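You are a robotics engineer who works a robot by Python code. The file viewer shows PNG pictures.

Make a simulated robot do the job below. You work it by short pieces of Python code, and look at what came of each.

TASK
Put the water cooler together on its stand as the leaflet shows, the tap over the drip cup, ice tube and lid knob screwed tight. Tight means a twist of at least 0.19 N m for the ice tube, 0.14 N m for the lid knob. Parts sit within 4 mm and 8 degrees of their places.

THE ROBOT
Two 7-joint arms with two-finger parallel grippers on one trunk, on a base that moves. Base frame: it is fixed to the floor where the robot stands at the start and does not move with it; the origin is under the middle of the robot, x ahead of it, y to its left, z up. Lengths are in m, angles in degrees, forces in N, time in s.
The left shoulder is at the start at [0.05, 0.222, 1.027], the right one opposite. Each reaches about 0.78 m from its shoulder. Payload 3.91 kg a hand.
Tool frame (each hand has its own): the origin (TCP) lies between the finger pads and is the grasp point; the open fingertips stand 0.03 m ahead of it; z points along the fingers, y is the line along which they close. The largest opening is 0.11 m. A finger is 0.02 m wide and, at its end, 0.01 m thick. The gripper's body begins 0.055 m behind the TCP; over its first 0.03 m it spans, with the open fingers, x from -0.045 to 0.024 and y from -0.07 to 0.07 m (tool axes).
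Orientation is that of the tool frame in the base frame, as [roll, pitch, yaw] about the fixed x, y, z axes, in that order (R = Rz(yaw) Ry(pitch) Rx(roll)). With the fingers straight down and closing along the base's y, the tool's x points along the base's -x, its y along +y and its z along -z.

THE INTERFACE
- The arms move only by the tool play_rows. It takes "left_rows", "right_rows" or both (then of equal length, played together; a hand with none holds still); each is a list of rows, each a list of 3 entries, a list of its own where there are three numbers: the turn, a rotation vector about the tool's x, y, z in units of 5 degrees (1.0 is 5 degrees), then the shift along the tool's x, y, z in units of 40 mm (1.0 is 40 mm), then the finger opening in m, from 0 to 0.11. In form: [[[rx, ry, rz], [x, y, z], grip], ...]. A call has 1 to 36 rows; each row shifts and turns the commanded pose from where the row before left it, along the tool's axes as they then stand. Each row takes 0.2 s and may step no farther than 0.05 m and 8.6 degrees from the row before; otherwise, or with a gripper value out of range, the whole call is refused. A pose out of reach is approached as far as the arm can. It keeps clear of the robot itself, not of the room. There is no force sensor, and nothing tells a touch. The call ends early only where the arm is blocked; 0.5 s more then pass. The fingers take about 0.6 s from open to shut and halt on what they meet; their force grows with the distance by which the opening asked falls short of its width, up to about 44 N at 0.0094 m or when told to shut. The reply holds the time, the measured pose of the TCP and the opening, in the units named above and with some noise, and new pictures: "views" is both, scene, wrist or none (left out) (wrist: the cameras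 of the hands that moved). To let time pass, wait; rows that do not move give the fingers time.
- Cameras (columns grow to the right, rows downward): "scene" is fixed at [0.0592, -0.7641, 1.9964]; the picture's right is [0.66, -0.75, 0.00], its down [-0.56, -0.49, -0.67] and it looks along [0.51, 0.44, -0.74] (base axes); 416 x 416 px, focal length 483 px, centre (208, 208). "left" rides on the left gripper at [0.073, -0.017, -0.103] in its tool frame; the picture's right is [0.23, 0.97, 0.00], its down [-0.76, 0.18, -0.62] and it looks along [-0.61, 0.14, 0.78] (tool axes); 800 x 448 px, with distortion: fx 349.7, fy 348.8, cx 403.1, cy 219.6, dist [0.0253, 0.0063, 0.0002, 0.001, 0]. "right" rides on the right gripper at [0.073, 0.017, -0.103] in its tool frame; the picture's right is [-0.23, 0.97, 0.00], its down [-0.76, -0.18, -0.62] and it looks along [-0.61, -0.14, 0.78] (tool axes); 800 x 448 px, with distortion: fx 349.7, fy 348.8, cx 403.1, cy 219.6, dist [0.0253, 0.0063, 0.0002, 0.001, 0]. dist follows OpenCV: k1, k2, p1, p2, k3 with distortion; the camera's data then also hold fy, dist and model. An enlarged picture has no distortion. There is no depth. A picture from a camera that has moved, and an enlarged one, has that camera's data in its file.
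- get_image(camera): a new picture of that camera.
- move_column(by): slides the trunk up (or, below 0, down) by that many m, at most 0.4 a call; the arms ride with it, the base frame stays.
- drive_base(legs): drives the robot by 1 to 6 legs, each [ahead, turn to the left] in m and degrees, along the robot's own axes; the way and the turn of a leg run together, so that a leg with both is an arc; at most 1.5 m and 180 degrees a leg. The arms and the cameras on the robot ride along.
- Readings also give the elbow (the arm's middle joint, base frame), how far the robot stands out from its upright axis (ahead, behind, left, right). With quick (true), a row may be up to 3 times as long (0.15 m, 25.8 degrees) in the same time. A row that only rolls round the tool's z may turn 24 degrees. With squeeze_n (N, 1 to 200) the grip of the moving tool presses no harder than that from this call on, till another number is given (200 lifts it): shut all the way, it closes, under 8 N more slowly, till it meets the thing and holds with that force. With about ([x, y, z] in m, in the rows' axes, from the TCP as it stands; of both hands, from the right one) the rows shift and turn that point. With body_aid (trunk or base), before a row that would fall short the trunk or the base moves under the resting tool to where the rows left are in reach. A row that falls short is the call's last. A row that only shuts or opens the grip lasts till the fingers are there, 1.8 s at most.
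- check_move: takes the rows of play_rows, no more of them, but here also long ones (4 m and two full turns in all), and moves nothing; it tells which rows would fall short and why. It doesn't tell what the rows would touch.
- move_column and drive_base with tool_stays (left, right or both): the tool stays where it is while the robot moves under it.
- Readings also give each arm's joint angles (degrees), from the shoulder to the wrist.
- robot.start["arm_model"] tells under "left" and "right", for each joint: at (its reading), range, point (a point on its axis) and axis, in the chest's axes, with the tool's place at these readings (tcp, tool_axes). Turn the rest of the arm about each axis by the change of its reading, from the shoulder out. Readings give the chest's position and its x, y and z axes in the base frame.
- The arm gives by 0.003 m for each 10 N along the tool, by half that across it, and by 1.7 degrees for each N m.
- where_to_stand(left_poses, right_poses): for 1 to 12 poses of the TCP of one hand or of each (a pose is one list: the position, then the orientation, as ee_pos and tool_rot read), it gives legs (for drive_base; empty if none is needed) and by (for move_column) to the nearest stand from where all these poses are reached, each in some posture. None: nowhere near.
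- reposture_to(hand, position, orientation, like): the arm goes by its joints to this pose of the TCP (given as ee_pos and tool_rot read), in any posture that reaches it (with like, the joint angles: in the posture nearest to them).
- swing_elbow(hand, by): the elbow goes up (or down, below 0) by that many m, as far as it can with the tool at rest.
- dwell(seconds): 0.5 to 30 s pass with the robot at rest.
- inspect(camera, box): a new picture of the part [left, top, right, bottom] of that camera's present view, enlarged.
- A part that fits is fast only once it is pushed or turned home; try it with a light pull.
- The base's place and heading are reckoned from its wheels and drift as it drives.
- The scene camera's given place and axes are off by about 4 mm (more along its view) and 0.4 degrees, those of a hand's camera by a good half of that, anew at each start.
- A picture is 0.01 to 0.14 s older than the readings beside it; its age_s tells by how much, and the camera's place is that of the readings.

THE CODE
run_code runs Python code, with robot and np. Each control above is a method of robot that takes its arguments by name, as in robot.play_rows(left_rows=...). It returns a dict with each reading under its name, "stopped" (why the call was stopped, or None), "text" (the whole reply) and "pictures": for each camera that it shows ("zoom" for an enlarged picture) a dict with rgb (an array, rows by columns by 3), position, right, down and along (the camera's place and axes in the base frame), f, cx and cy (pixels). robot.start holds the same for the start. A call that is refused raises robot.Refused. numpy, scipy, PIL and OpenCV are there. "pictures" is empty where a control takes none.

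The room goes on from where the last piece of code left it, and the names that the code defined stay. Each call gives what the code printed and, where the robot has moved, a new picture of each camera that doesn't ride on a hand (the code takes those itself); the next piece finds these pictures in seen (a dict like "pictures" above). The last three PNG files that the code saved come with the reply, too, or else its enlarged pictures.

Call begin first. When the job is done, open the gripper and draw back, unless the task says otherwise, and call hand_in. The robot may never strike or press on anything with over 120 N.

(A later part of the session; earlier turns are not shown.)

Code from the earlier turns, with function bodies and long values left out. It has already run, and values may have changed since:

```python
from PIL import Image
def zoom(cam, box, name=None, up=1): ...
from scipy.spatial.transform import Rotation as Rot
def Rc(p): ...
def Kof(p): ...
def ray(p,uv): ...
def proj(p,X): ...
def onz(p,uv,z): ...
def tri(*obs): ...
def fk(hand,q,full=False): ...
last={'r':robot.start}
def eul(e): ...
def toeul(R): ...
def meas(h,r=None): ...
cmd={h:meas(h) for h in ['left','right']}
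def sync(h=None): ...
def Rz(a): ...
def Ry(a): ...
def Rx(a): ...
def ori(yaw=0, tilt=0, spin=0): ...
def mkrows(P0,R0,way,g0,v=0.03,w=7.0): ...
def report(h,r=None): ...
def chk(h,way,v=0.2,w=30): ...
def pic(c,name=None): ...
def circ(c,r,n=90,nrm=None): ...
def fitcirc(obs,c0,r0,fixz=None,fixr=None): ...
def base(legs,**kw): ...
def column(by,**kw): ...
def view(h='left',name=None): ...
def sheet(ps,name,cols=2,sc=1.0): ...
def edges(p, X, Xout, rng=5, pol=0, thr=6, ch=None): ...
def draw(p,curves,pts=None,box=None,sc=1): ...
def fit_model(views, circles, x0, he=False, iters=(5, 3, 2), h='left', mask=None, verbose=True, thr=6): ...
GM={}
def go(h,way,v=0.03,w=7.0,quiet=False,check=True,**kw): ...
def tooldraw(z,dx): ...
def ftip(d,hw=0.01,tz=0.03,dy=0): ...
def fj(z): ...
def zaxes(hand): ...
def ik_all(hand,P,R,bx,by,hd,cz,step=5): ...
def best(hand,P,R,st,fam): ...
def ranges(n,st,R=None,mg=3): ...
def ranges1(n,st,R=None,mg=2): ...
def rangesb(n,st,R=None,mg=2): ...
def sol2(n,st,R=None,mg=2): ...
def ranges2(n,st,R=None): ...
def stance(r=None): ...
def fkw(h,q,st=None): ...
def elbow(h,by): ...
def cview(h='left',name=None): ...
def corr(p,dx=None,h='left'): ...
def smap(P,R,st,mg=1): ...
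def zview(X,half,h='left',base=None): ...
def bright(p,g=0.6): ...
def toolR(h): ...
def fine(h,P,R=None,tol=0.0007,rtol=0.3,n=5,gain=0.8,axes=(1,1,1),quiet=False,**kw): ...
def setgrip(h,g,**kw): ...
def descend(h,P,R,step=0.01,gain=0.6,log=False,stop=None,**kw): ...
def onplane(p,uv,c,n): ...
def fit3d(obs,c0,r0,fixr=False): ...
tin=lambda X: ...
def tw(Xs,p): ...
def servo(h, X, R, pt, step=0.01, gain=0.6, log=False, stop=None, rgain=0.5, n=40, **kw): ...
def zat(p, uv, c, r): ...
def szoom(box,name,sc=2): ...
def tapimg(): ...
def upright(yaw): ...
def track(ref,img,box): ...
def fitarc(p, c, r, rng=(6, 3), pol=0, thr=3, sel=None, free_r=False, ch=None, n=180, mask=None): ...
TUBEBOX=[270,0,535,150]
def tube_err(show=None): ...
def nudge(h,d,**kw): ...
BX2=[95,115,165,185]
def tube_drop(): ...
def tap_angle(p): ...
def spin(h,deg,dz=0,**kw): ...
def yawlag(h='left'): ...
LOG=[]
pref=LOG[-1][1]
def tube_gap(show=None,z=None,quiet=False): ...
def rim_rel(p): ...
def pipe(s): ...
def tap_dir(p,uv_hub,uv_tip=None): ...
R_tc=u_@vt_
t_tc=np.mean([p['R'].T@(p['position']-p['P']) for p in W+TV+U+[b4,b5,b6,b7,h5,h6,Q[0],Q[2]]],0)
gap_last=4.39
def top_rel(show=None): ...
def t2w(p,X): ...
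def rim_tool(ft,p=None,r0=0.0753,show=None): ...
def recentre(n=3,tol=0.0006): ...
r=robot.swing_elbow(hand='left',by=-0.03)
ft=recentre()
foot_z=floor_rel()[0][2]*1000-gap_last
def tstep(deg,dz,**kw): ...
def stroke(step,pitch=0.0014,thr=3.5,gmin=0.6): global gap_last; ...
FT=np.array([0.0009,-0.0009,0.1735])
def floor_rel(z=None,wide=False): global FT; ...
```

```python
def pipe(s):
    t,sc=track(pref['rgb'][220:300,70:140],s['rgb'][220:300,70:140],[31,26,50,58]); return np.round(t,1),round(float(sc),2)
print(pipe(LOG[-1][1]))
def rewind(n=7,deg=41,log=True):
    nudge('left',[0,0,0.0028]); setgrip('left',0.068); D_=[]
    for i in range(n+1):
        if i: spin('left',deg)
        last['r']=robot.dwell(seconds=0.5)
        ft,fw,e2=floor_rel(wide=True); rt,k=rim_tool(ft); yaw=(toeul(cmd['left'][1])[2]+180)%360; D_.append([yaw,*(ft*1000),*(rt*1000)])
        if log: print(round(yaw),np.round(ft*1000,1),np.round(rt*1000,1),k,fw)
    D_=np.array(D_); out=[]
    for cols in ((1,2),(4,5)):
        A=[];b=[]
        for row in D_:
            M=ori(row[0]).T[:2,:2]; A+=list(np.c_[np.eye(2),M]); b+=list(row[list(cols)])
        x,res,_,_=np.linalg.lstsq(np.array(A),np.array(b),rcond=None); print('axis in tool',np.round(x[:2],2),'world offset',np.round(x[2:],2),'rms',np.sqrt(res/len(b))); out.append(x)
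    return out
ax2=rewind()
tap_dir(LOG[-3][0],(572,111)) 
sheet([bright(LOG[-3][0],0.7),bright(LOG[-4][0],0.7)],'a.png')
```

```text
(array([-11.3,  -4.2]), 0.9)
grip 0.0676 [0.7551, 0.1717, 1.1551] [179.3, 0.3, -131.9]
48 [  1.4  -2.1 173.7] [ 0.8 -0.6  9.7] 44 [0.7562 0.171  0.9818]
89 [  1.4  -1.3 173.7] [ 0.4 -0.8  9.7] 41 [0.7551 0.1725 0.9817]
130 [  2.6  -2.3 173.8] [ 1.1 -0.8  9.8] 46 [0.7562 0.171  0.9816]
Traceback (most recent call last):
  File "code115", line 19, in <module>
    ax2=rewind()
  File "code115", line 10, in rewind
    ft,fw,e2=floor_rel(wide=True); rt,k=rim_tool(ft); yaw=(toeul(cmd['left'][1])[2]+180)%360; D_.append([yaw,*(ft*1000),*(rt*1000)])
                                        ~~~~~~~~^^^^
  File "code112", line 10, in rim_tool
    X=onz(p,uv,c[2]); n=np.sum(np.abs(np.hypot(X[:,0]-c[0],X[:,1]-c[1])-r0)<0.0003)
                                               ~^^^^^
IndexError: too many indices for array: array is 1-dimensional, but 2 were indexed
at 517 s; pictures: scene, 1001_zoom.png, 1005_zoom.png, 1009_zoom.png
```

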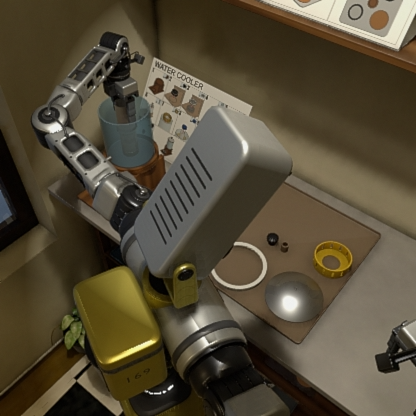

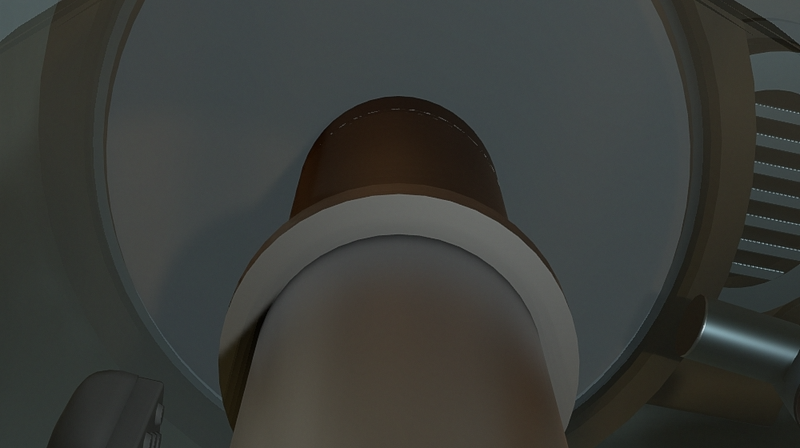

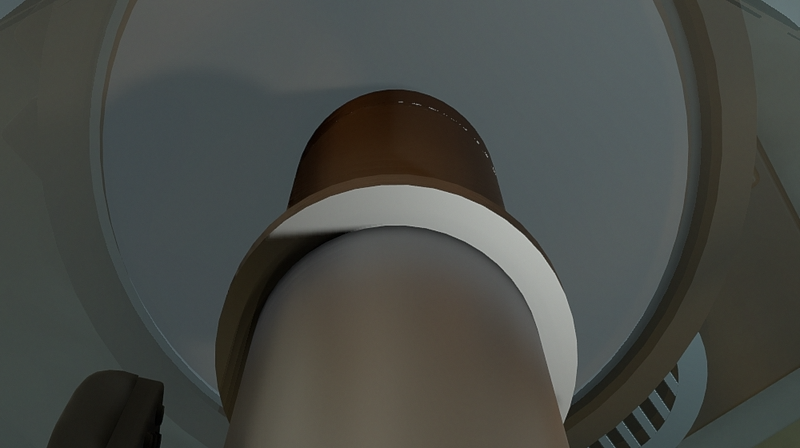

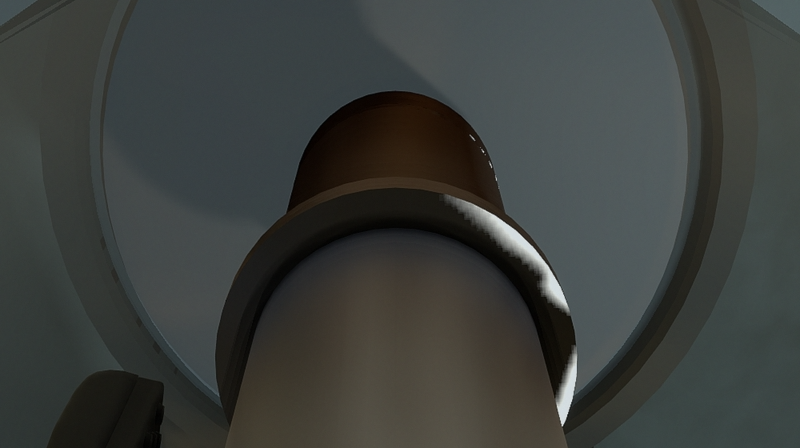

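```python
def rim_tool(ft,p=None,r0=0.0753,show=None):
    if p is None: p=corr(pic('left'))
    best=None
    for ox in (-0.0012,0,0.0012):
        for oy in (-0.001,0,0.001,0.002):
            c0=t2w(p,ft+[-0.001+ox,0.0003+oy,-0.164])[0]
            try:
                c,r,uv,e=fitarc(p,c0,r0,(2.5,2),0,3,sel=lambda d:d>-0.55,mask=lambda uv:GM['left'][uv[:,1].astype(int),uv[:,0].astype(int)]==0)
                X=np.atleast_2d(onz(p,uv,c[2])); n=np.sum(np.abs(np.hypot(X[:,0]-c[0],X[:,1]-c[1])-r0)<0.0003)
            except Exception: continue
            if best is None or n>best[0]: best=(n,c,uv)
    n,c,uv=best
    return t_tc+R_tc@(Rc(p).T@(c-p['position'])),n
def tilt_of(R): return np.degrees(R[:2,2])
print('aim tilt',tilt_of(cmd['left'][1]),'meas',tilt_of(meas('left')[1]))
# mean mismatch between my aim and the readings so far in this stroke: about (0.15,-0.05,0.35) deg
yaw=(toeul(cmd['left'][1])[2]+180)%360
go('left',[(None,Rot.from_rotvec(np.radians([-0.12,0.0,0])).as_matrix()@ori(yaw,0))],quiet=True,check=False)
def axis_scan(yaws):
    D_=[]
    for y in yaws:
        spin('left',y-(toeul(cmd['left'][1])[2]+180)%360); last['r']=robot.dwell(seconds=0.5)
        ft,fw,e2=floor_rel(wide=True); rt,k=rim_tool(ft); D_.append([y,*(ft*1000),*(rt*1000)])
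        print(round(y),np.round(ft*1000,1),np.round(rt*1000,1),k,fw,np.round(tilt_of(meas('left')[1]),2))
    D_=np.array(D_); out=[]
    for cols in ((1,2),(4,5)):
        A=[];b=[]
        for row in D_:
            M=ori(row[0]).T[:2,:2]; A+=list(np.c_[np.eye(2),M]); b+=list(row[list(cols)])
        x,res,_,_=np.linalg.lstsq(np.array(A),np.array(b),rcond=None); print('axis in tool',np.round(x[:2],2),'world offset',np.round(x[2:],2),'rms',np.sqrt(res/len(b))); out.append(x)
    return out
ax2=axis_scan([60,105,150,195,240,285,335])
tap_dir(LOG[-3][0],(572,111)) 
sheet([bright(LOG[-3][0],0.7),bright(LOG[-4][0],0.7)],'a.png')
```

```text
aim tilt [-0.5334 -0.2272] meas [-0.5542 -0.3207]
60 [ -0.5  -1.6 174.6] [-0.1 -1.  10.6] 48 [0.7559 0.1716 0.9817] [-0.21  0.24]
105 [  1.5  -1.3 174.2] [ 0.8 -0.6 10.2] 47 [0.7562 0.1719 0.9815] [-0.25  0.14]
150 [  0.4  -1.8 174.2] [-0.2 -1.  10.2] 46 [0.7565 0.1715 0.9823] [-0.36 -0.03]
195 [  0.7  -1.7 174.6] [ 0.4 -2.  10.6] 44 [0.7554 0.173  0.9817] [0.07 0.12]
240 [  0.7  -0.4 173.2] [ 1.2 -0.4  9.2] 44 [0.7565 0.1718 0.9821] [-0.04  0.14]
285 [  1.   -0.4 174.7] [ 1.5 -0.1 10.7] 46 [0.7565 0.1715 0.9809] [-0.15  0.17]
335 [ -0.2  -0.3 173.9] [-0.1 -0.1  9.9] 40 [0.7554 0.1717 0.9823] [-0.19  0.31]
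axis in tool [ 0.43 -1.07] world offset [0.56 0.26] rms [0.4302]
axis in tool [ 0.46 -0.67] world offset [0.21 0.53] rms [0.491]
tank [0.7568 0.1706] hub [0.6482 0.1749] dir 177.8 r 0.10864790033908699
at 537 s; pictures: scene, a.png
```

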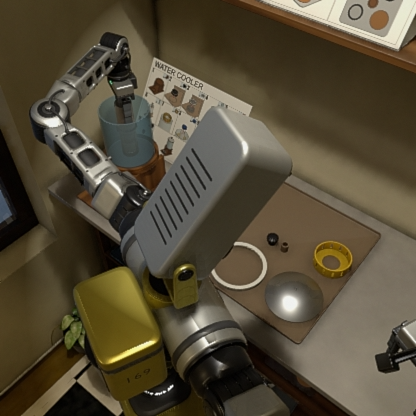

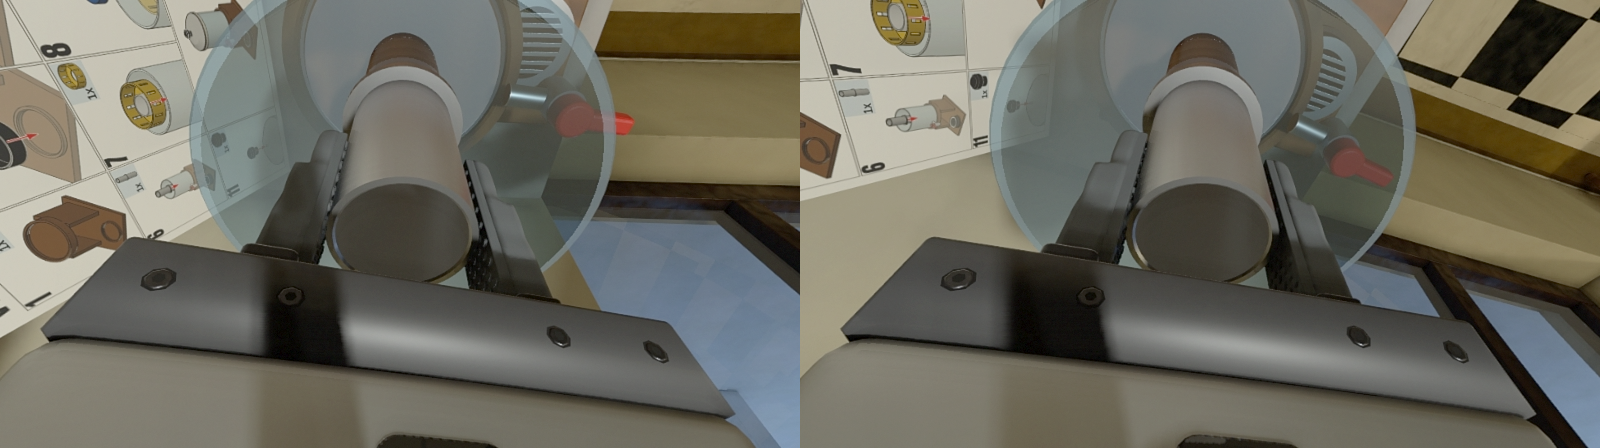

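```python
def recentre(n=4,tol=0.0005):
    for i in range(n):
        last['r']=robot.dwell(seconds=0.5); ft=floor_rel(wide=True)[0]; rt,k=rim_tool(ft)
        e=((rt-[0.00045,-0.0007,0])*0.6+(ft-[0.00043,-0.00107,0])*0.4)*[1,1,0]
        print('rim',np.round(rt*1000,1),k,'floor',np.round(ft*1000,1))
        if np.linalg.norm(e)<tol: break
        nudge('left',cmd['left'][1]@e*0.8)
    return ft
def regrip(press=0.003):
    global foot_z
    recentre(); setgrip('left',0.056); setgrip('left',0.0)
    nudge('left',[0,0,-press]); last['r']=robot.dwell(seconds=0.5)
    foot_z=floor_rel()[0][2]*1000-gap_last; print('foot z',foot_z)
regrip()
stroke(18,pitch=0.0015)
sheet([bright(LOG[-3][0],0.7),LOG[-1][1]],'a.png')
```

```text
rim [-0. -0. 10.] 39 floor [ -0.1  -0.3 174. ]
rim [ 0.3 -1.   9.9] 39 floor [  0.2  -1.2 173.9]
grip 0.056 [0.756, 0.1731, 1.1557] [180.0, -0.3, 155.0]
grip 0.0491 [0.7559, 0.1728, 1.1557] [180.0, -0.3, 155.0]
foot z 170.7491109205179
yaw 335 gap 3.11 [ 0.3 -0.8] lag 5.2 rotlag [-0.03  0.21  0.  ] pipe [-10.6  -4.5] 0.95 q7 140.9
yaw 317 gap 3.05 [ 0.3 -0.8] lag 5.6 rotlag [0.18 0.22 0.3 ] pipe [-11.5  -3.8] 0.92 q7 123.5
yaw 300 gap 2.98 [ 0.2 -0.8] lag 5.6 rotlag [0.15 0.1  0.5 ] pipe [-11.6  -3.8] 0.9 q7 105.9
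yaw 281 gap 2.92 [ 0.2 -0.8] lag 5.6 rotlag [0.27 0.07 0.4 ] pipe [-11.1  -4.1] 0.89 q7 87.9
yaw 264 gap 2.80 [ 0.2 -0.8] lag 5.6 rotlag [ 0.27 -0.11  0.6 ] pipe [-11.1  -4.2] 0.87 q7 70.1
yaw 245 gap 2.76 [ 0.3 -0.8] lag 5.6 rotlag [ 0.26 -0.1   0.4 ] pipe [-11.1  -4.2] 0.87 q7 51.8
yaw 228 gap 2.70 [ 0.3 -0.8] lag 5.4 rotlag [ 0.29 -0.24  0.5 ] pipe [-11.4  -4.5] 0.86 q7 34.2
yaw 210 gap 2.58 [ 0.2 -0.8] lag 5.4 rotlag [ 0.1  -0.15  0.8 ] pipe [-11.5  -4.6] 0.86 q7 16.4
yaw 191 gap 2.54 [ 0.3 -0.8] lag 4.9 rotlag [ 0.05 -0.17  0.4 ] pipe [-21.1 -15.7] 0.88 q7 -1.7
tank moved
at 549 s; pictures: scene, a.png
```

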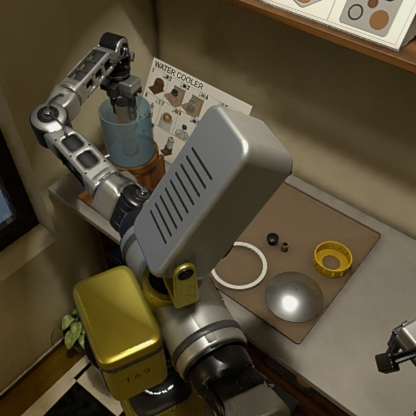

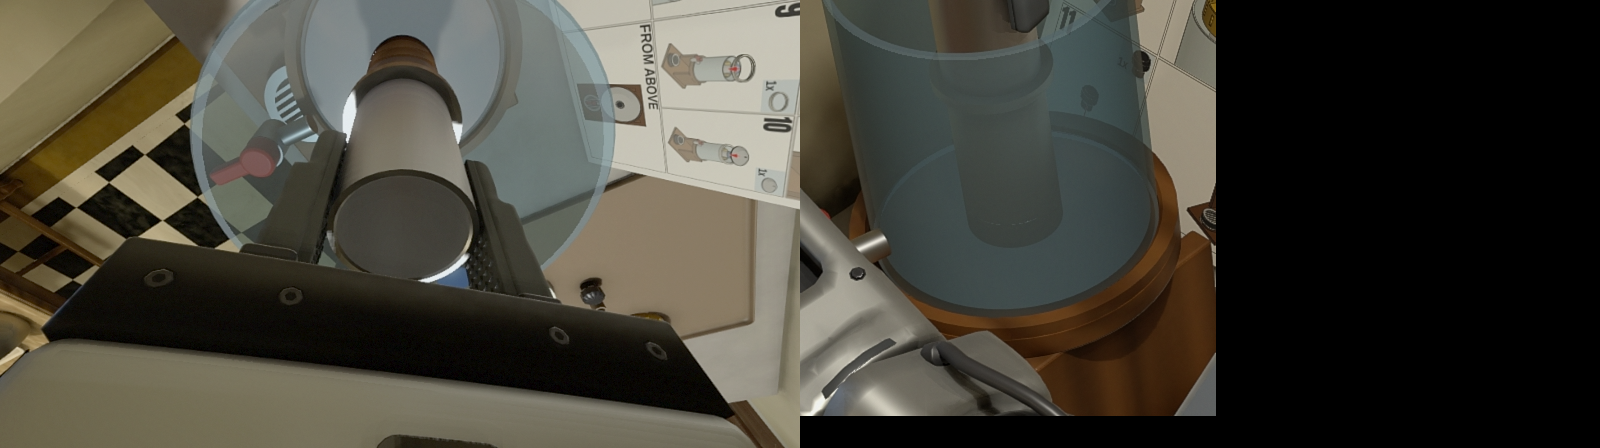

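```python
def camyawlag():
    p=corr(pic('left')); Rt=Rc(p)@R_tc.T
    return np.degrees(Rot.from_matrix(Rt@cmd['left'][1].T).as_rotvec())[2],p
pref2=szoom(BX2,None)
def pipe2(s):
    t,sc=track(pref2['rgb'][205:285,50:120],s['rgb'][205:285,50:120],[20,22,42,52]); return np.round(t,2),round(float(sc),2)
def tq(deg,dz=0,**kw):
    spin('left',deg,dz,**kw); P,R=meas('left'); a=yawlag()[2]; b,p=camyawlag(); s=szoom(BX2,None)
    print('step %.1f'%deg,'press %.1f mm'%((P[2]-cmd['left'][0][2])*1000),'lag %.2f cam %.2f'%(a,b),'pipe',*pipe2(s),'q7',last['r']['left_joint angles'][6],'t',last['r']['clock']); return a,b
print('earlier cam lags',[round(float(np.degrees(Rot.from_matrix(Rc(l[0])@R_tc.T@ori(335-18*k).T).as_rotvec())[2]),2) for k,l in enumerate(LOG[-9:])])
tq(0)
for i in range(4): tq(-0.7)
Image.fromarray(bright(pref2,0.7)['rgb'][205:285,50:120]).resize((560,640)).save('a.png')
```

```text
earlier cam lags [0.01, 0.32, 0.49, 0.42, 0.56, 0.42, 0.48, 0.75, 0.55]
step 0.0 press 4.9 mm lag 0.40 cam 0.53 pipe [-0.09 -0.64] 0.99 q7 -1.8 t 549.2
step -0.7 press 4.6 mm lag 0.50 cam 0.49 pipe [-1.15 -0.49] 0.99 q7 -2.4 t 549.7
step -0.7 press 4.6 mm lag 0.70 cam 0.63 pipe [-0.65 -0.55] 0.99 q7 -2.9 t 550.2
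step -0.7 press 4.6 mm lag 0.80 cam 0.63 pipe [-1.67 -1.  ] 1.0 q7 -3.7 t 550.6
step -0.7 press 4.6 mm lag 0.60 cam 0.59 pipe [-3.65 -2.18] 0.99 q7 -4.4 t 551.0
at 551 s; pictures: scene, a.png
```

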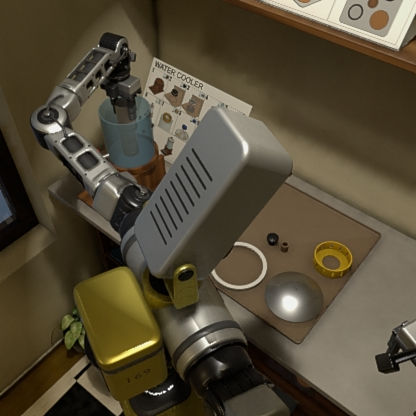

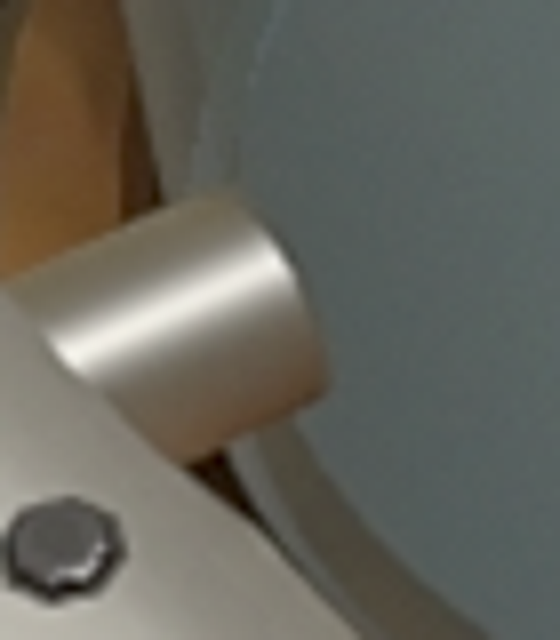

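```python
tq(0,-0.004); tq(0,-0.004); print(floor_rel()[0]*1000)
for i in range(12):
    a,b=tq(-0.7)
    if (a+b)/2>1.05: break
```

```text
step 0.0 press 8.6 mm lag 0.60 cam 0.56 pipe [-3.9 -2.2] 0.99 q7 -4.5 t 551.5
step 0.0 press 12.6 mm lag 0.50 cam 0.60 pipe [-3.9  -2.18] 1.0 q7 -4.7 t 551.9
[  0.2623  -0.5999 173.2675]
step -0.7 press 12.6 mm lag 1.10 cam 0.93 pipe [-3.91 -2.2 ] 1.0 q7 -5.0 t 552.3
step -0.7 press 12.6 mm lag 1.00 cam 1.04 pipe [-3.95 -2.22] 0.99 q7 -5.7 t 552.7
step -0.7 press 12.6 mm lag 1.00 cam 1.07 pipe [-3.98 -2.25] 0.99 q7 -6.3 t 553.2
step -0.7 press 12.6 mm lag 0.90 cam 0.89 pipe [-4.03 -2.28] 0.99 q7 -7.1 t 553.7
step -0.7 press 12.6 mm lag 1.20 cam 1.16 pipe [-4.06 -2.3 ] 0.99 q7 -7.5 t 554.1
at 554 s; pictures: scene, 1123_zoom.png, 1126_zoom.png, 1129_zoom.png
```

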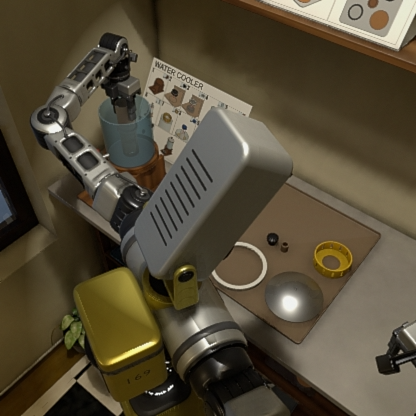

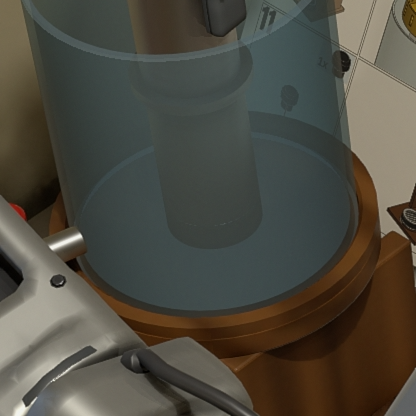

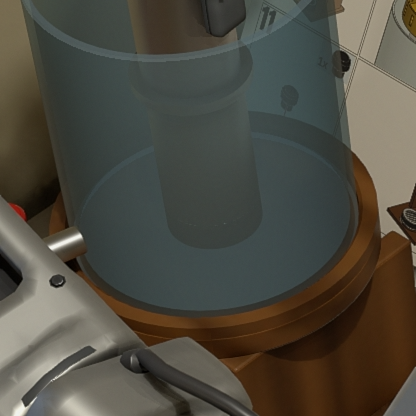

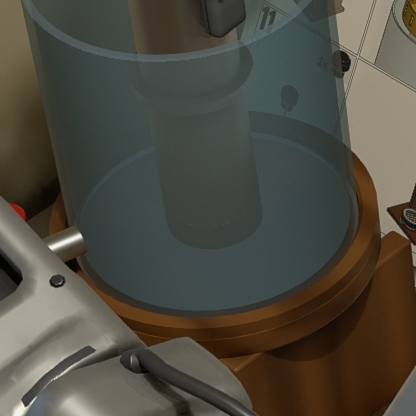

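```python
import inspect as _i
print(report('left'))
```

```text
left pos [0.7551 0.1715 1.1545] rot [-180.0, -0.4, 5.9] dP(mm) [-0.9 -1.1 12.6] dR [ 0.15 -0.37  1.2 ] w 0.0491 q [63.8, 113.6, -57.9, 74.5, -82.1, 99.9, -7.5] elb [0.4859, 0.0872, 1.2925] chest [0.331, -0.393, 1.2352] t 554.1
None
at 554 s; pictures: none, as the robot has not moved
```

```python
for i in range(4):
    a,b=tq(-0.7)
    if a>1.45: break
p=cview('left','a.png')
s=szoom([60,90,200,230],'b.png',1)
```

```text
step -0.7 press 12.6 mm lag 1.10 cam 1.07 pipe [-4.1  -2.34] 0.99 q7 -8.3 t 554.6
step -0.7 press 12.6 mm lag 1.00 cam 1.12 pipe [-4.11 -2.35] 0.99 q7 -9.1 t 555.0
step -0.7 press 12.5 mm lag 1.10 cam 1.04 pipe [-4.13 -2.36] 0.99 q7 -9.7 t 555.3
step -0.7 press 12.3 mm lag 1.30 cam 1.23 pipe [-4.17 -2.37] 0.99 q7 -10.3 t 555.8
at 556 s; pictures: scene, a.png, b.png
```

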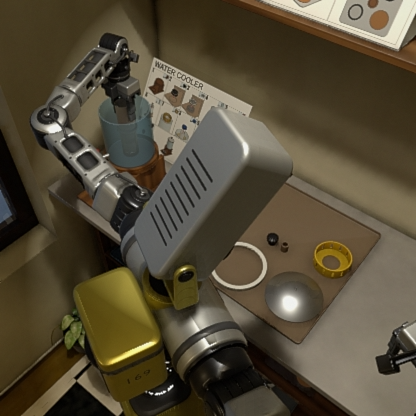

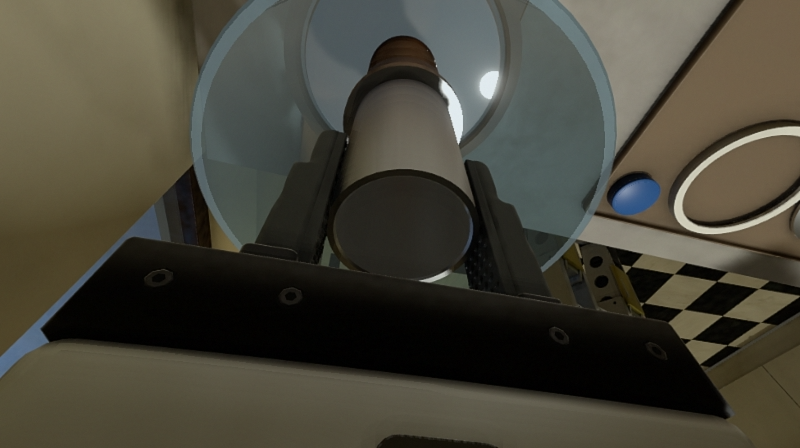

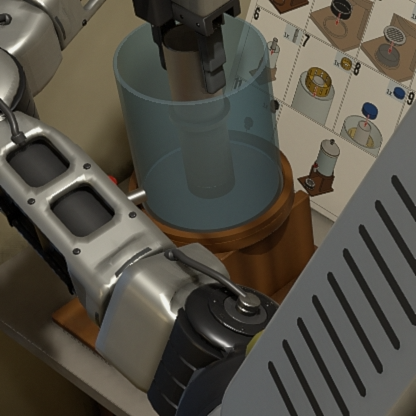

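```python
def lagn(n=4):
    v=[]
    for i in range(n):
        last['r']=robot.dwell(seconds=0.5); v.append(yawlag()[2])
    return np.round(v,2), round(float(np.mean(v)),2)
print(lagn())
for i in range(4):
    a,b=tq(-0.8)
    if min(a,b)>1.5: break
print(lagn())
```

```text
(array([1.2, 1.2, 1.1, 1.1]), 1.15)
step -0.8 press 12.3 mm lag 1.20 cam 1.04 pipe [-3.73 -2.51] 0.99 q7 -11.2 t 558.8
step -0.8 press 11.5 mm lag 0.90 cam 0.91 pipe [-3.75 -2.52] 0.99 q7 -12.2 t 559.2
step -0.8 press 11.3 mm lag 0.90 cam 0.78 pipe [-3.78 -2.55] 0.99 q7 -13.1 t 559.6
step -0.8 press 11.1 mm lag 1.10 cam 0.97 pipe [-3.79 -2.55] 0.99 q7 -13.7 t 560.0
(array([1., 1., 1., 1.]), 1.0)
at 562 s; pictures: scene, 1156_zoom.png, 1159_zoom.png, 1162_zoom.png
```

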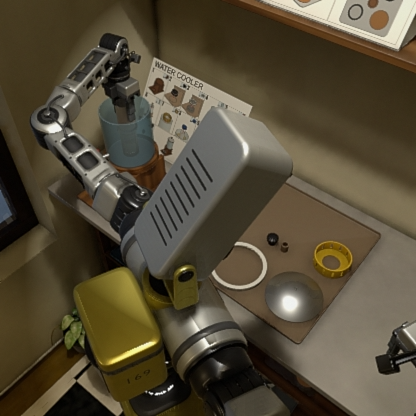

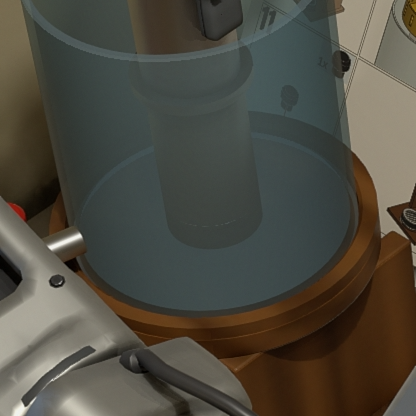

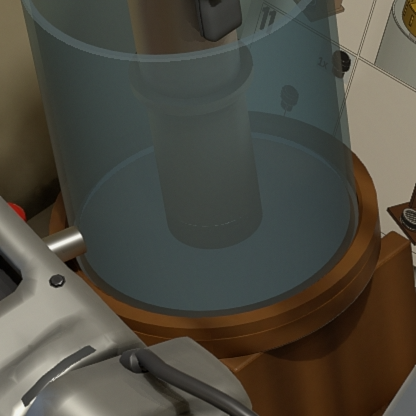

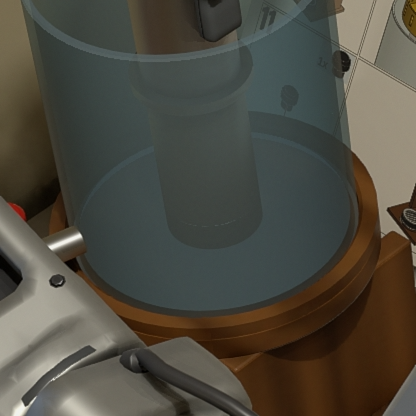

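```python
spin('left',0,0.0025); print('press',(meas('left')[0][2]-cmd['left'][0][2])*1000, lagn(3))
for i in range(4):
    a,b=tq(-0.6)
    if min(a,b)>1.45: break
print(lagn(3))
```

```text
press 8.588006906840695 (array([0.7, 0.7, 0.7]), 0.7)
step -0.6 press 8.5 mm lag 0.70 cam 0.79 pipe [-4.21 -2.9 ] 1.0 q7 -14.5 t 564.7
step -0.6 press 10.0 mm lag 0.90 cam 0.74 pipe [-4.26 -2.92] 1.0 q7 -15.2 t 565.1
step -0.6 press 9.9 mm lag 0.90 cam 0.85 pipe [-4.3  -2.97] 1.0 q7 -15.8 t 565.5
step -0.6 press 9.8 mm lag 0.80 cam 0.85 pipe [-4.31 -2.97] 0.99 q7 -16.3 t 565.9
(array([0.8, 0.7, 0.7]), 0.73)
at 567 s; pictures: scene, 1177_zoom.png, 1180_zoom.png, 1183_zoom.png
```

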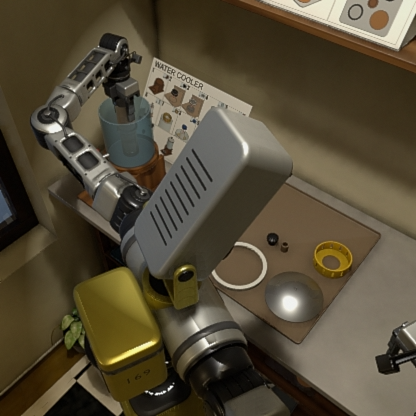

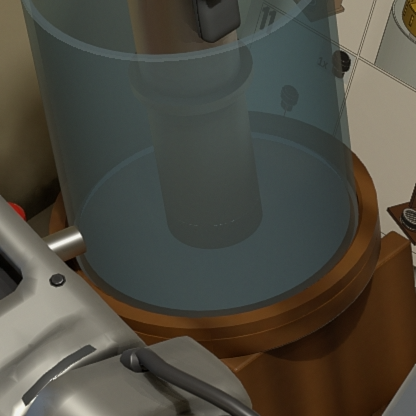

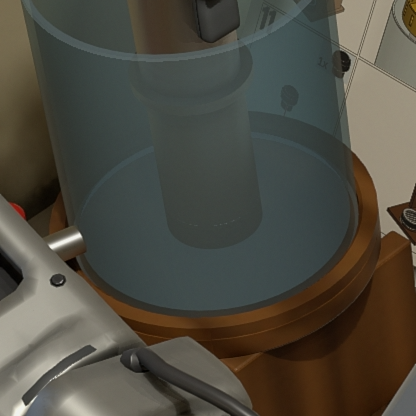

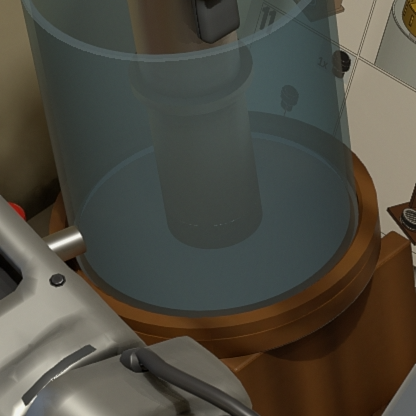

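```python
def tq2(deg,dz=0):
    spin('left',deg,dz); last['r']=robot.dwell(seconds=0.5); P,R=meas('left'); a=yawlag()[2]; s=szoom(BX2,None)
    yw=np.degrees(np.arctan2(cmd['left'][1][1,0],cmd['left'][1][0,0]))
    print('step %.1f'%deg,'cmdyaw %.2f'%yw,'press %.1f mm'%((P[2]-cmd['left'][0][2])*1000),'z %.4f'%P[2],'lag %.2f'%a,'pipe',*pipe2(s),'q7',last['r']['left_joint angles'][6]); return a
for i in range(6): tq2(0.4)
for i in range(8): tq2(-0.4)
Image.new('RGB',(8,8)).save('a.png')
```

```text
step 0.4 cmdyaw -3.30 press 9.8 mm z 1.1542 lag 0.30 pipe [-4.38 -3.07] 0.99 q7 -16.3
step 0.4 cmdyaw -2.90 press 9.8 mm z 1.1542 lag -0.10 pipe [-4.39 -3.04] 0.99 q7 -16.3
step 0.4 cmdyaw -2.50 press 9.8 mm z 1.1542 lag -0.50 pipe [-4.34 -2.99] 0.99 q7 -16.3
step 0.4 cmdyaw -2.10 press 9.8 mm z 1.1542 lag -0.40 pipe [-4.25 -2.95] 1.0 q7 -15.9
step 0.4 cmdyaw -1.70 press 9.8 mm z 1.1542 lag -0.40 pipe [-4.56 -2.11] 0.99 q7 -15.5
step 0.4 cmdyaw -1.30 press 9.9 mm z 1.1543 lag -0.60 pipe [-4.49 -2.24] 0.99 q7 -15.3
step -0.4 cmdyaw -1.70 press 9.8 mm z 1.1542 lag -0.10 pipe [-4.43 -2.18] 0.99 q7 -15.2
step -0.4 cmdyaw -2.10 press 9.9 mm z 1.1543 lag 0.30 pipe [-4.4  -2.16] 0.99 q7 -15.2
step -0.4 cmdyaw -2.50 press 9.9 mm z 1.1543 lag 0.60 pipe [-4.43 -2.18] 0.99 q7 -15.3
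step -0.4 cmdyaw -2.90 press 9.9 mm z 1.1543 lag 1.00 pipe [-4.51 -2.01] 0.99 q7 -15.4
step -0.4 cmdyaw -3.30 press 9.9 mm z 1.1543 lag 1.00 pipe [-4.67 -2.04] 0.99 q7 -15.8
step -0.4 cmdyaw -3.70 press 9.9 mm z 1.1543 lag 1.00 pipe [-4.77 -2.13] 0.99 q7 -16.1
step -0.4 cmdyaw -4.10 press 9.9 mm z 1.1543 lag 1.00 pipe [-4.86 -2.22] 0.99 q7 -16.6
step -0.4 cmdyaw -4.50 press 9.8 mm z 1.1542 lag 1.10 pipe [-4.9  -2.25] 0.99 q7 -16.9
at 580 s; pictures: scene, a.png
```

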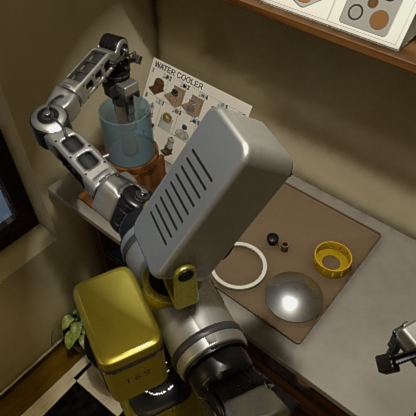

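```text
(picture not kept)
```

```python
spin('left',0,-0.0012)
x0=None
for i in range(12):
    a=tq2(-2.0)
    if a>1.6: break
Image.new('RGB',(8,8)).save('a.png')
```

```text
step -2.0 cmdyaw -6.50 press 11.0 mm z 1.1542 lag 1.20 pipe [-5.03 -2.39] 0.99 q7 -18.8
step -2.0 cmdyaw -8.50 press 11.0 mm z 1.1542 lag 1.50 pipe [-4.84 -2.8 ] 0.99 q7 -20.6
step -2.0 cmdyaw -10.50 press 11.0 mm z 1.1542 lag 1.30 pipe [-7.28 -5.94] 0.99 q7 -22.7
step -2.0 cmdyaw -12.50 press 9.3 mm z 1.1525 lag 1.20 pipe [-8.82 -8.35] 0.98 q7 -24.6
step -2.0 cmdyaw -14.50 press 9.3 mm z 1.1525 lag 1.20 pipe [-10.14 -11.25] 0.98 q7 -26.6
step -2.0 cmdyaw -16.50 press 9.2 mm z 1.1524 lag 1.50 pipe [-11.5  -13.92] 0.98 q7 -28.3
step -2.0 cmdyaw -18.50 press 10.3 mm z 1.1535 lag 1.50 pipe [-12.83 -17.81] 0.97 q7 -30.5
step -2.0 cmdyaw -20.50 press 10.3 mm z 1.1535 lag 1.30 pipe [-14.01 -20.79] 0.97 q7 -32.5
step -2.0 cmdyaw -22.50 press 10.3 mm z 1.1535 lag 1.10 pipe [-17.55 -22.  ] 0.75 q7 -34.9
step -2.0 cmdyaw -24.50 press 10.3 mm z 1.1535 lag 1.60 pipe [-20 -22] 0.43 q7 -36.2
at 590 s; pictures: scene, a.png
```

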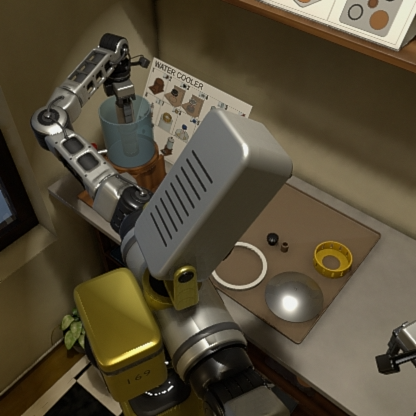

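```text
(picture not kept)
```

```python
spin('left',1.1); print(lagn(1))
spin('left',0,0.005); spin('left',0,0.0045); print(lagn(2)); report('left')
s=szoom([40,90,190,240],'b.png',2)
p=cview('left','a.png')
```

```text
(array([0.5]), 0.5)
(array([0.2, 0.2]), 0.2)
left pos [0.7588 0.1719 1.1546] rot [179.9, 0.1, -23.2] dP(mm) [ 2.8 -0.7  1.9] dR [0.06 0.1  0.2 ] w 0.0483 q [63.7, 113.0, -56.7, 74.1, -82.8, 101.3, -36.5] elb [0.4863, 0.085, 1.2887] chest [0.3339, -0.3906, 1.2318] t 593.1
at 594 s; pictures: scene, b.png, a.png
```

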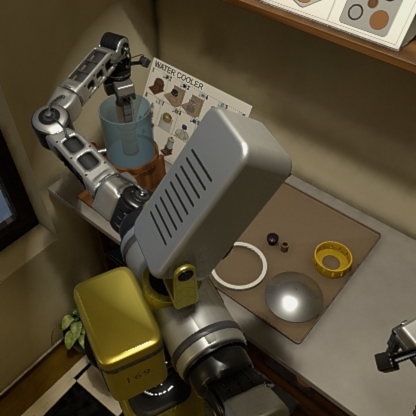

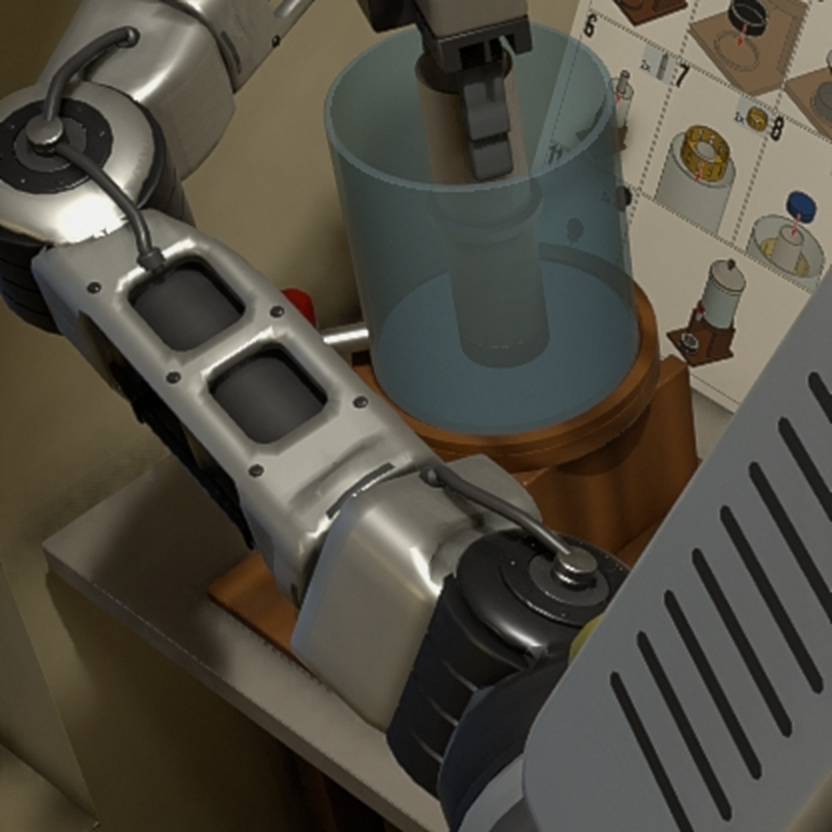

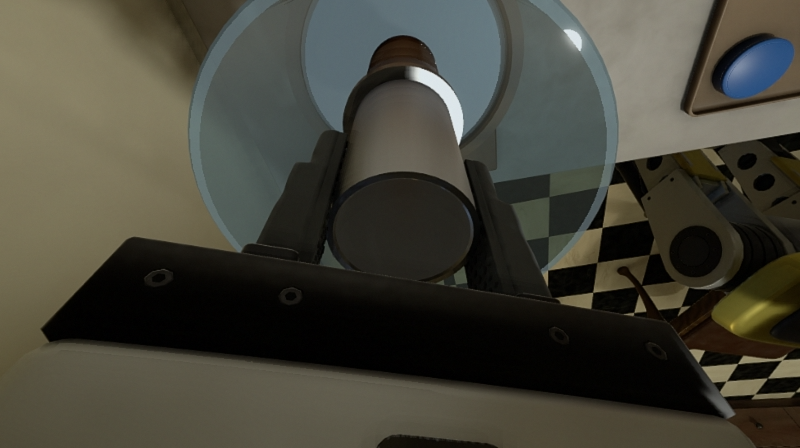

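```python
spin('left',0,0.0012)
def tq3(deg,dz=0):
    spin('left',deg,dz); last['r']=robot.dwell(seconds=0.5); P,R=meas('left'); a=yawlag()[2]
    yw=np.degrees(np.arctan2(cmd['left'][1][1,0],cmd['left'][1][0,0]))
    print('step %.1f'%deg,'cmdyaw %.2f'%yw,'dP',np.round((P-cmd['left'][0])*1000,1),'lag %.2f'%a,'q7',last['r']['left_joint angles'][6]); return a
ims=[szoom(BX2,None)['rgb']]
for d in [1,1,2,4,4,4]:
    a=tq3(d)
    if a<-0.55: break
ims.append(szoom(BX2,None)['rgb'])
Image.fromarray(np.hstack(ims)).save('a.png')
```

```text
step 1.0 cmdyaw -22.40 dP [ 2.5 -0.3  3.5] lag 0.30 q7 -35.5
step 1.0 cmdyaw -21.40 dP [ 0.2 -0.9  3.1] lag 0.20 q7 -34.5
step 2.0 cmdyaw -19.40 dP [2.1 0.4 2.5] lag 0.30 q7 -32.7
step 4.0 cmdyaw -15.40 dP [-0.2 -0.4  1.4] lag 0.10 q7 -28.7
step 4.0 cmdyaw -11.40 dP [1.2 0.  3.5] lag 0.20 q7 -24.7
step 4.0 cmdyaw -7.40 dP [0.8 0.  3.1] lag 0.10 q7 -20.8
at 600 s; pictures: scene, a.png
```

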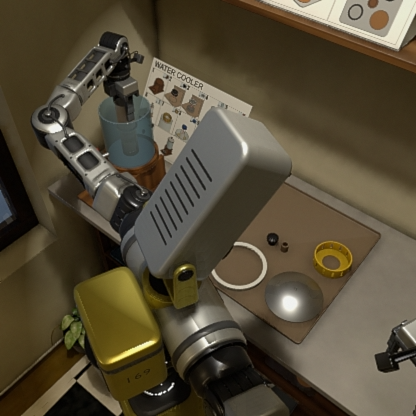

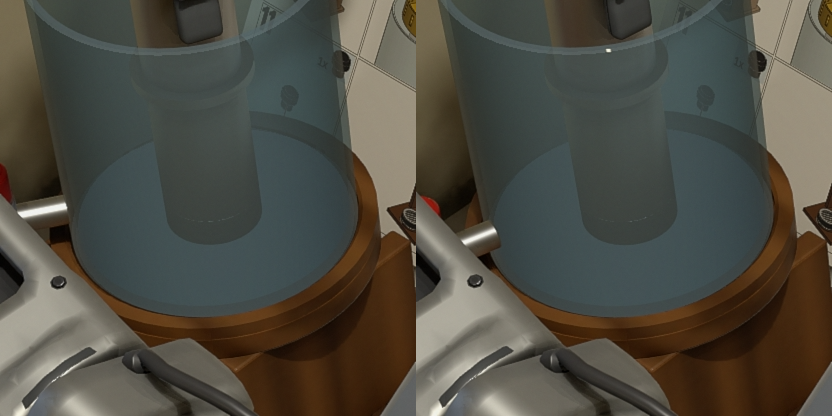

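```python
for d in [4,4,4,4,1.3]:
    a=tq3(d)
    if a<-0.4: break
ims=[szoom(BX2,None)['rgb']]
spin('left',0,-0.002); spin('left',0,-0.002); print(lagn(1)); report('left')
ims.append(szoom(BX2,None)['rgb'])
Image.fromarray(np.hstack(ims)).save('a.png')
```

```text
step 4.0 cmdyaw -3.40 dP [1.5 0.4 2.2] lag 0.10 q7 -16.9
step 4.0 cmdyaw 0.60 dP [1.2 0.4 2.7] lag -0.00 q7 -13.0
step 4.0 cmdyaw 4.60 dP [1.3 0.  2.4] lag 0.20 q7 -8.6
step 4.0 cmdyaw 8.60 dP [1.9 0.6 2.1] lag 0.10 q7 -4.8
step 1.3 cmdyaw 9.90 dP [1.8 0.9 2.4] lag 0.50 q7 -3.2
(array([0.4]), 0.4)
left pos [0.7553 0.1733 1.1533] rot [179.8, -0.2, 10.3] dP(mm) [-0.7  0.7  3.4] dR [-0.05 -0.19  0.4 ] w 0.0483 q [61.3, 114.2, -56.6, 74.3, -80.6, 99.4, -3.4] elb [0.4861, 0.0893, 1.294] chest [0.3333, -0.3911, 1.2326] t 606.8
at 607 s; pictures: scene, a.png
```

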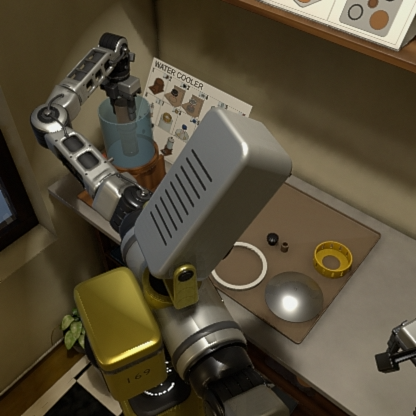

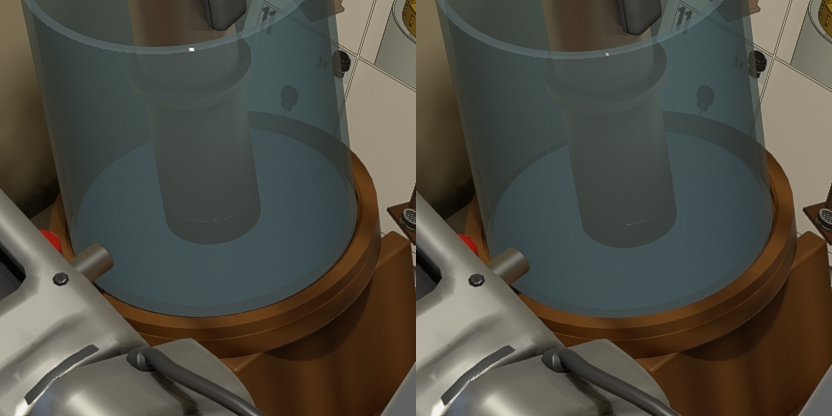

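```python
setgrip('left',0.056); setgrip('left',0.068)
P,R=cmd['left']
go('left',[(P+[0,0,0.075],R)],v=0.02)
go('left',[([0.72,0.1715,1.235],ori(270,0,0))],v=0.02,w=20)
p=cview('left','a.png')
```

```text
grip 0.0554 [0.755, 0.1721, 1.1533] [-179.7, 0.2, 10.2]
grip 0.0673 [0.755, 0.1722, 1.1533] [180.0, 0.0, 10.3]
left pos [0.7562 0.1727 1.2295] rot [-179.9, 0.0, 10.3] dP(mm) [0.2 0.1 4.6] dR [0.21 0.06 0.4 ] w 0.0673 q [42.6, 116.9, -37.0, 66.5, -75.1, 105.4, -6.7] elb [0.4971, 0.074, 1.3375] chest [0.3321, -0.3912, 1.2355] t 610.0
Traceback (most recent call last):
  File "code129", line 4, in <module>
    go('left',[([0.72,0.1715,1.235],ori(270,0,0))],v=0.02,w=20)
    ~~^^^^^^^^^^^^^^^^^^^^^^^^^^^^^^^^^^^^^^^^^^^^^^^^^^^^^^^^^
  File "code23", line 11, in go
    r=robot.play_rows(**{h+'_rows':rows[i:i+36]},**kw); last['r']=r
Refused: row 1 steps farther than a row can; nothing moved
at 610 s; pictures: scene
```

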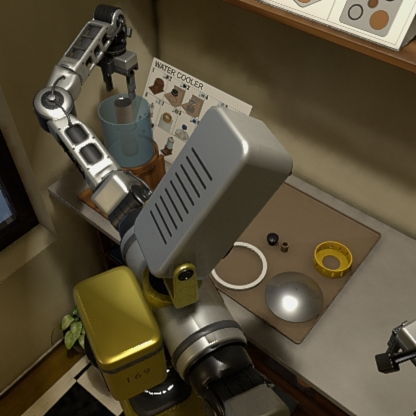

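```python
go('left',[([0.72,0.1715,1.235],ori(270,0,0))],v=0.02,w=8)
p=cview('left','a.png')
```

```text
left pos [0.7203 0.17   1.2373] rot [179.9, -0.1, 90.3] dP(mm) [ 0.3 -1.5  2.3] dR [ 0.1 -0.1  0.3] w 0.0673 q [37.7, 130.0, -47.6, 73.4, -60.0, 96.3, 69.6] elb [0.4597, 0.0548, 1.3867] chest [0.3324, -0.3919, 1.2348] t 612.6
at 613 s; pictures: scene, a.png
```

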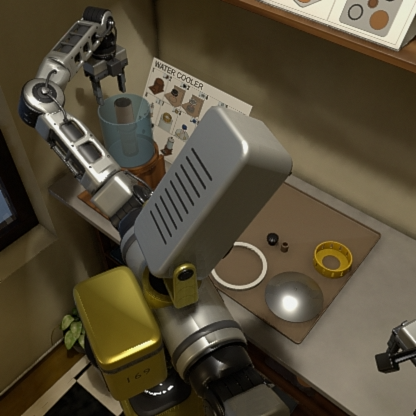

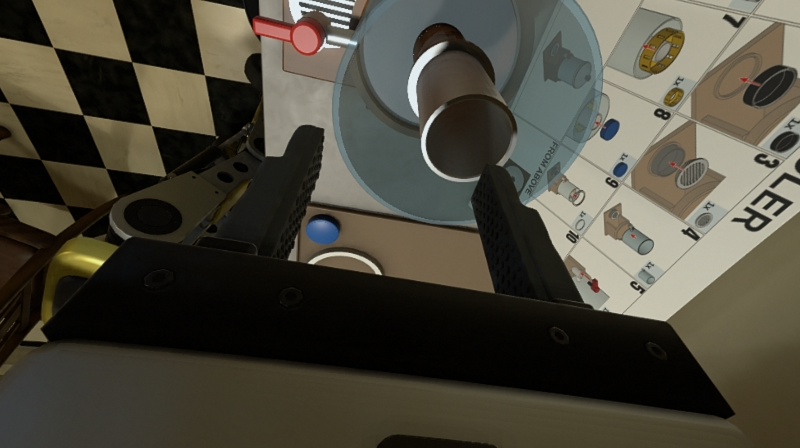

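```python
go('left',[([0.685,0.14,1.225],ori(270,-20,0))],v=0.02,w=6)
p=cview('left','a.png'); print(p['position'])
```

```text
left pos [0.686  0.1391 1.2275] rot [179.7, -20.3, 90.2] dP(mm) [ 1.  -0.9  2.5] dR [ 0.3  -0.28  0.1 ] w 0.0673 q [47.9, 139.5, -50.1, 103.1, -78.3, 89.9, 87.1] elb [0.398, 0.0405, 1.389] chest [0.333, -0.3904, 1.2338] t 614.2
[0.6669 0.1746 1.3485]
at 615 s; pictures: scene, a.png
```

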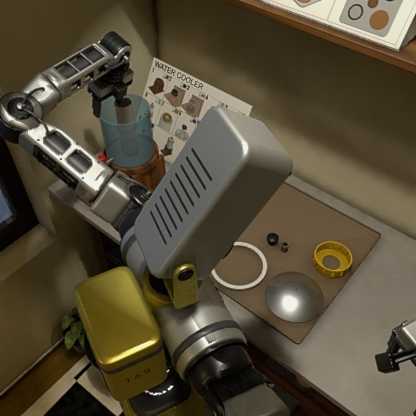

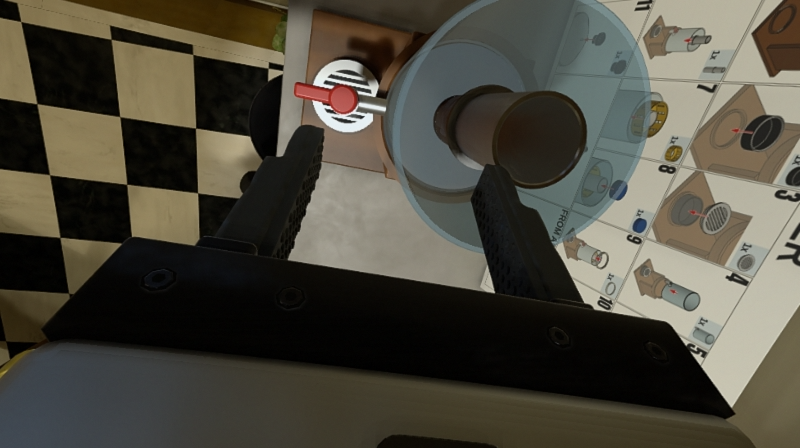

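```python
z=corr(zoom('left',[275,10,455,190],'b.png',2),h='left')
print(z['rgb'].shape)
z2=corr(zoom('left',[380,0,660,280],'a.png',2),h='left')
```

```text
(448, 800, 3)
at 615 s; pictures: b.png, a.png
```

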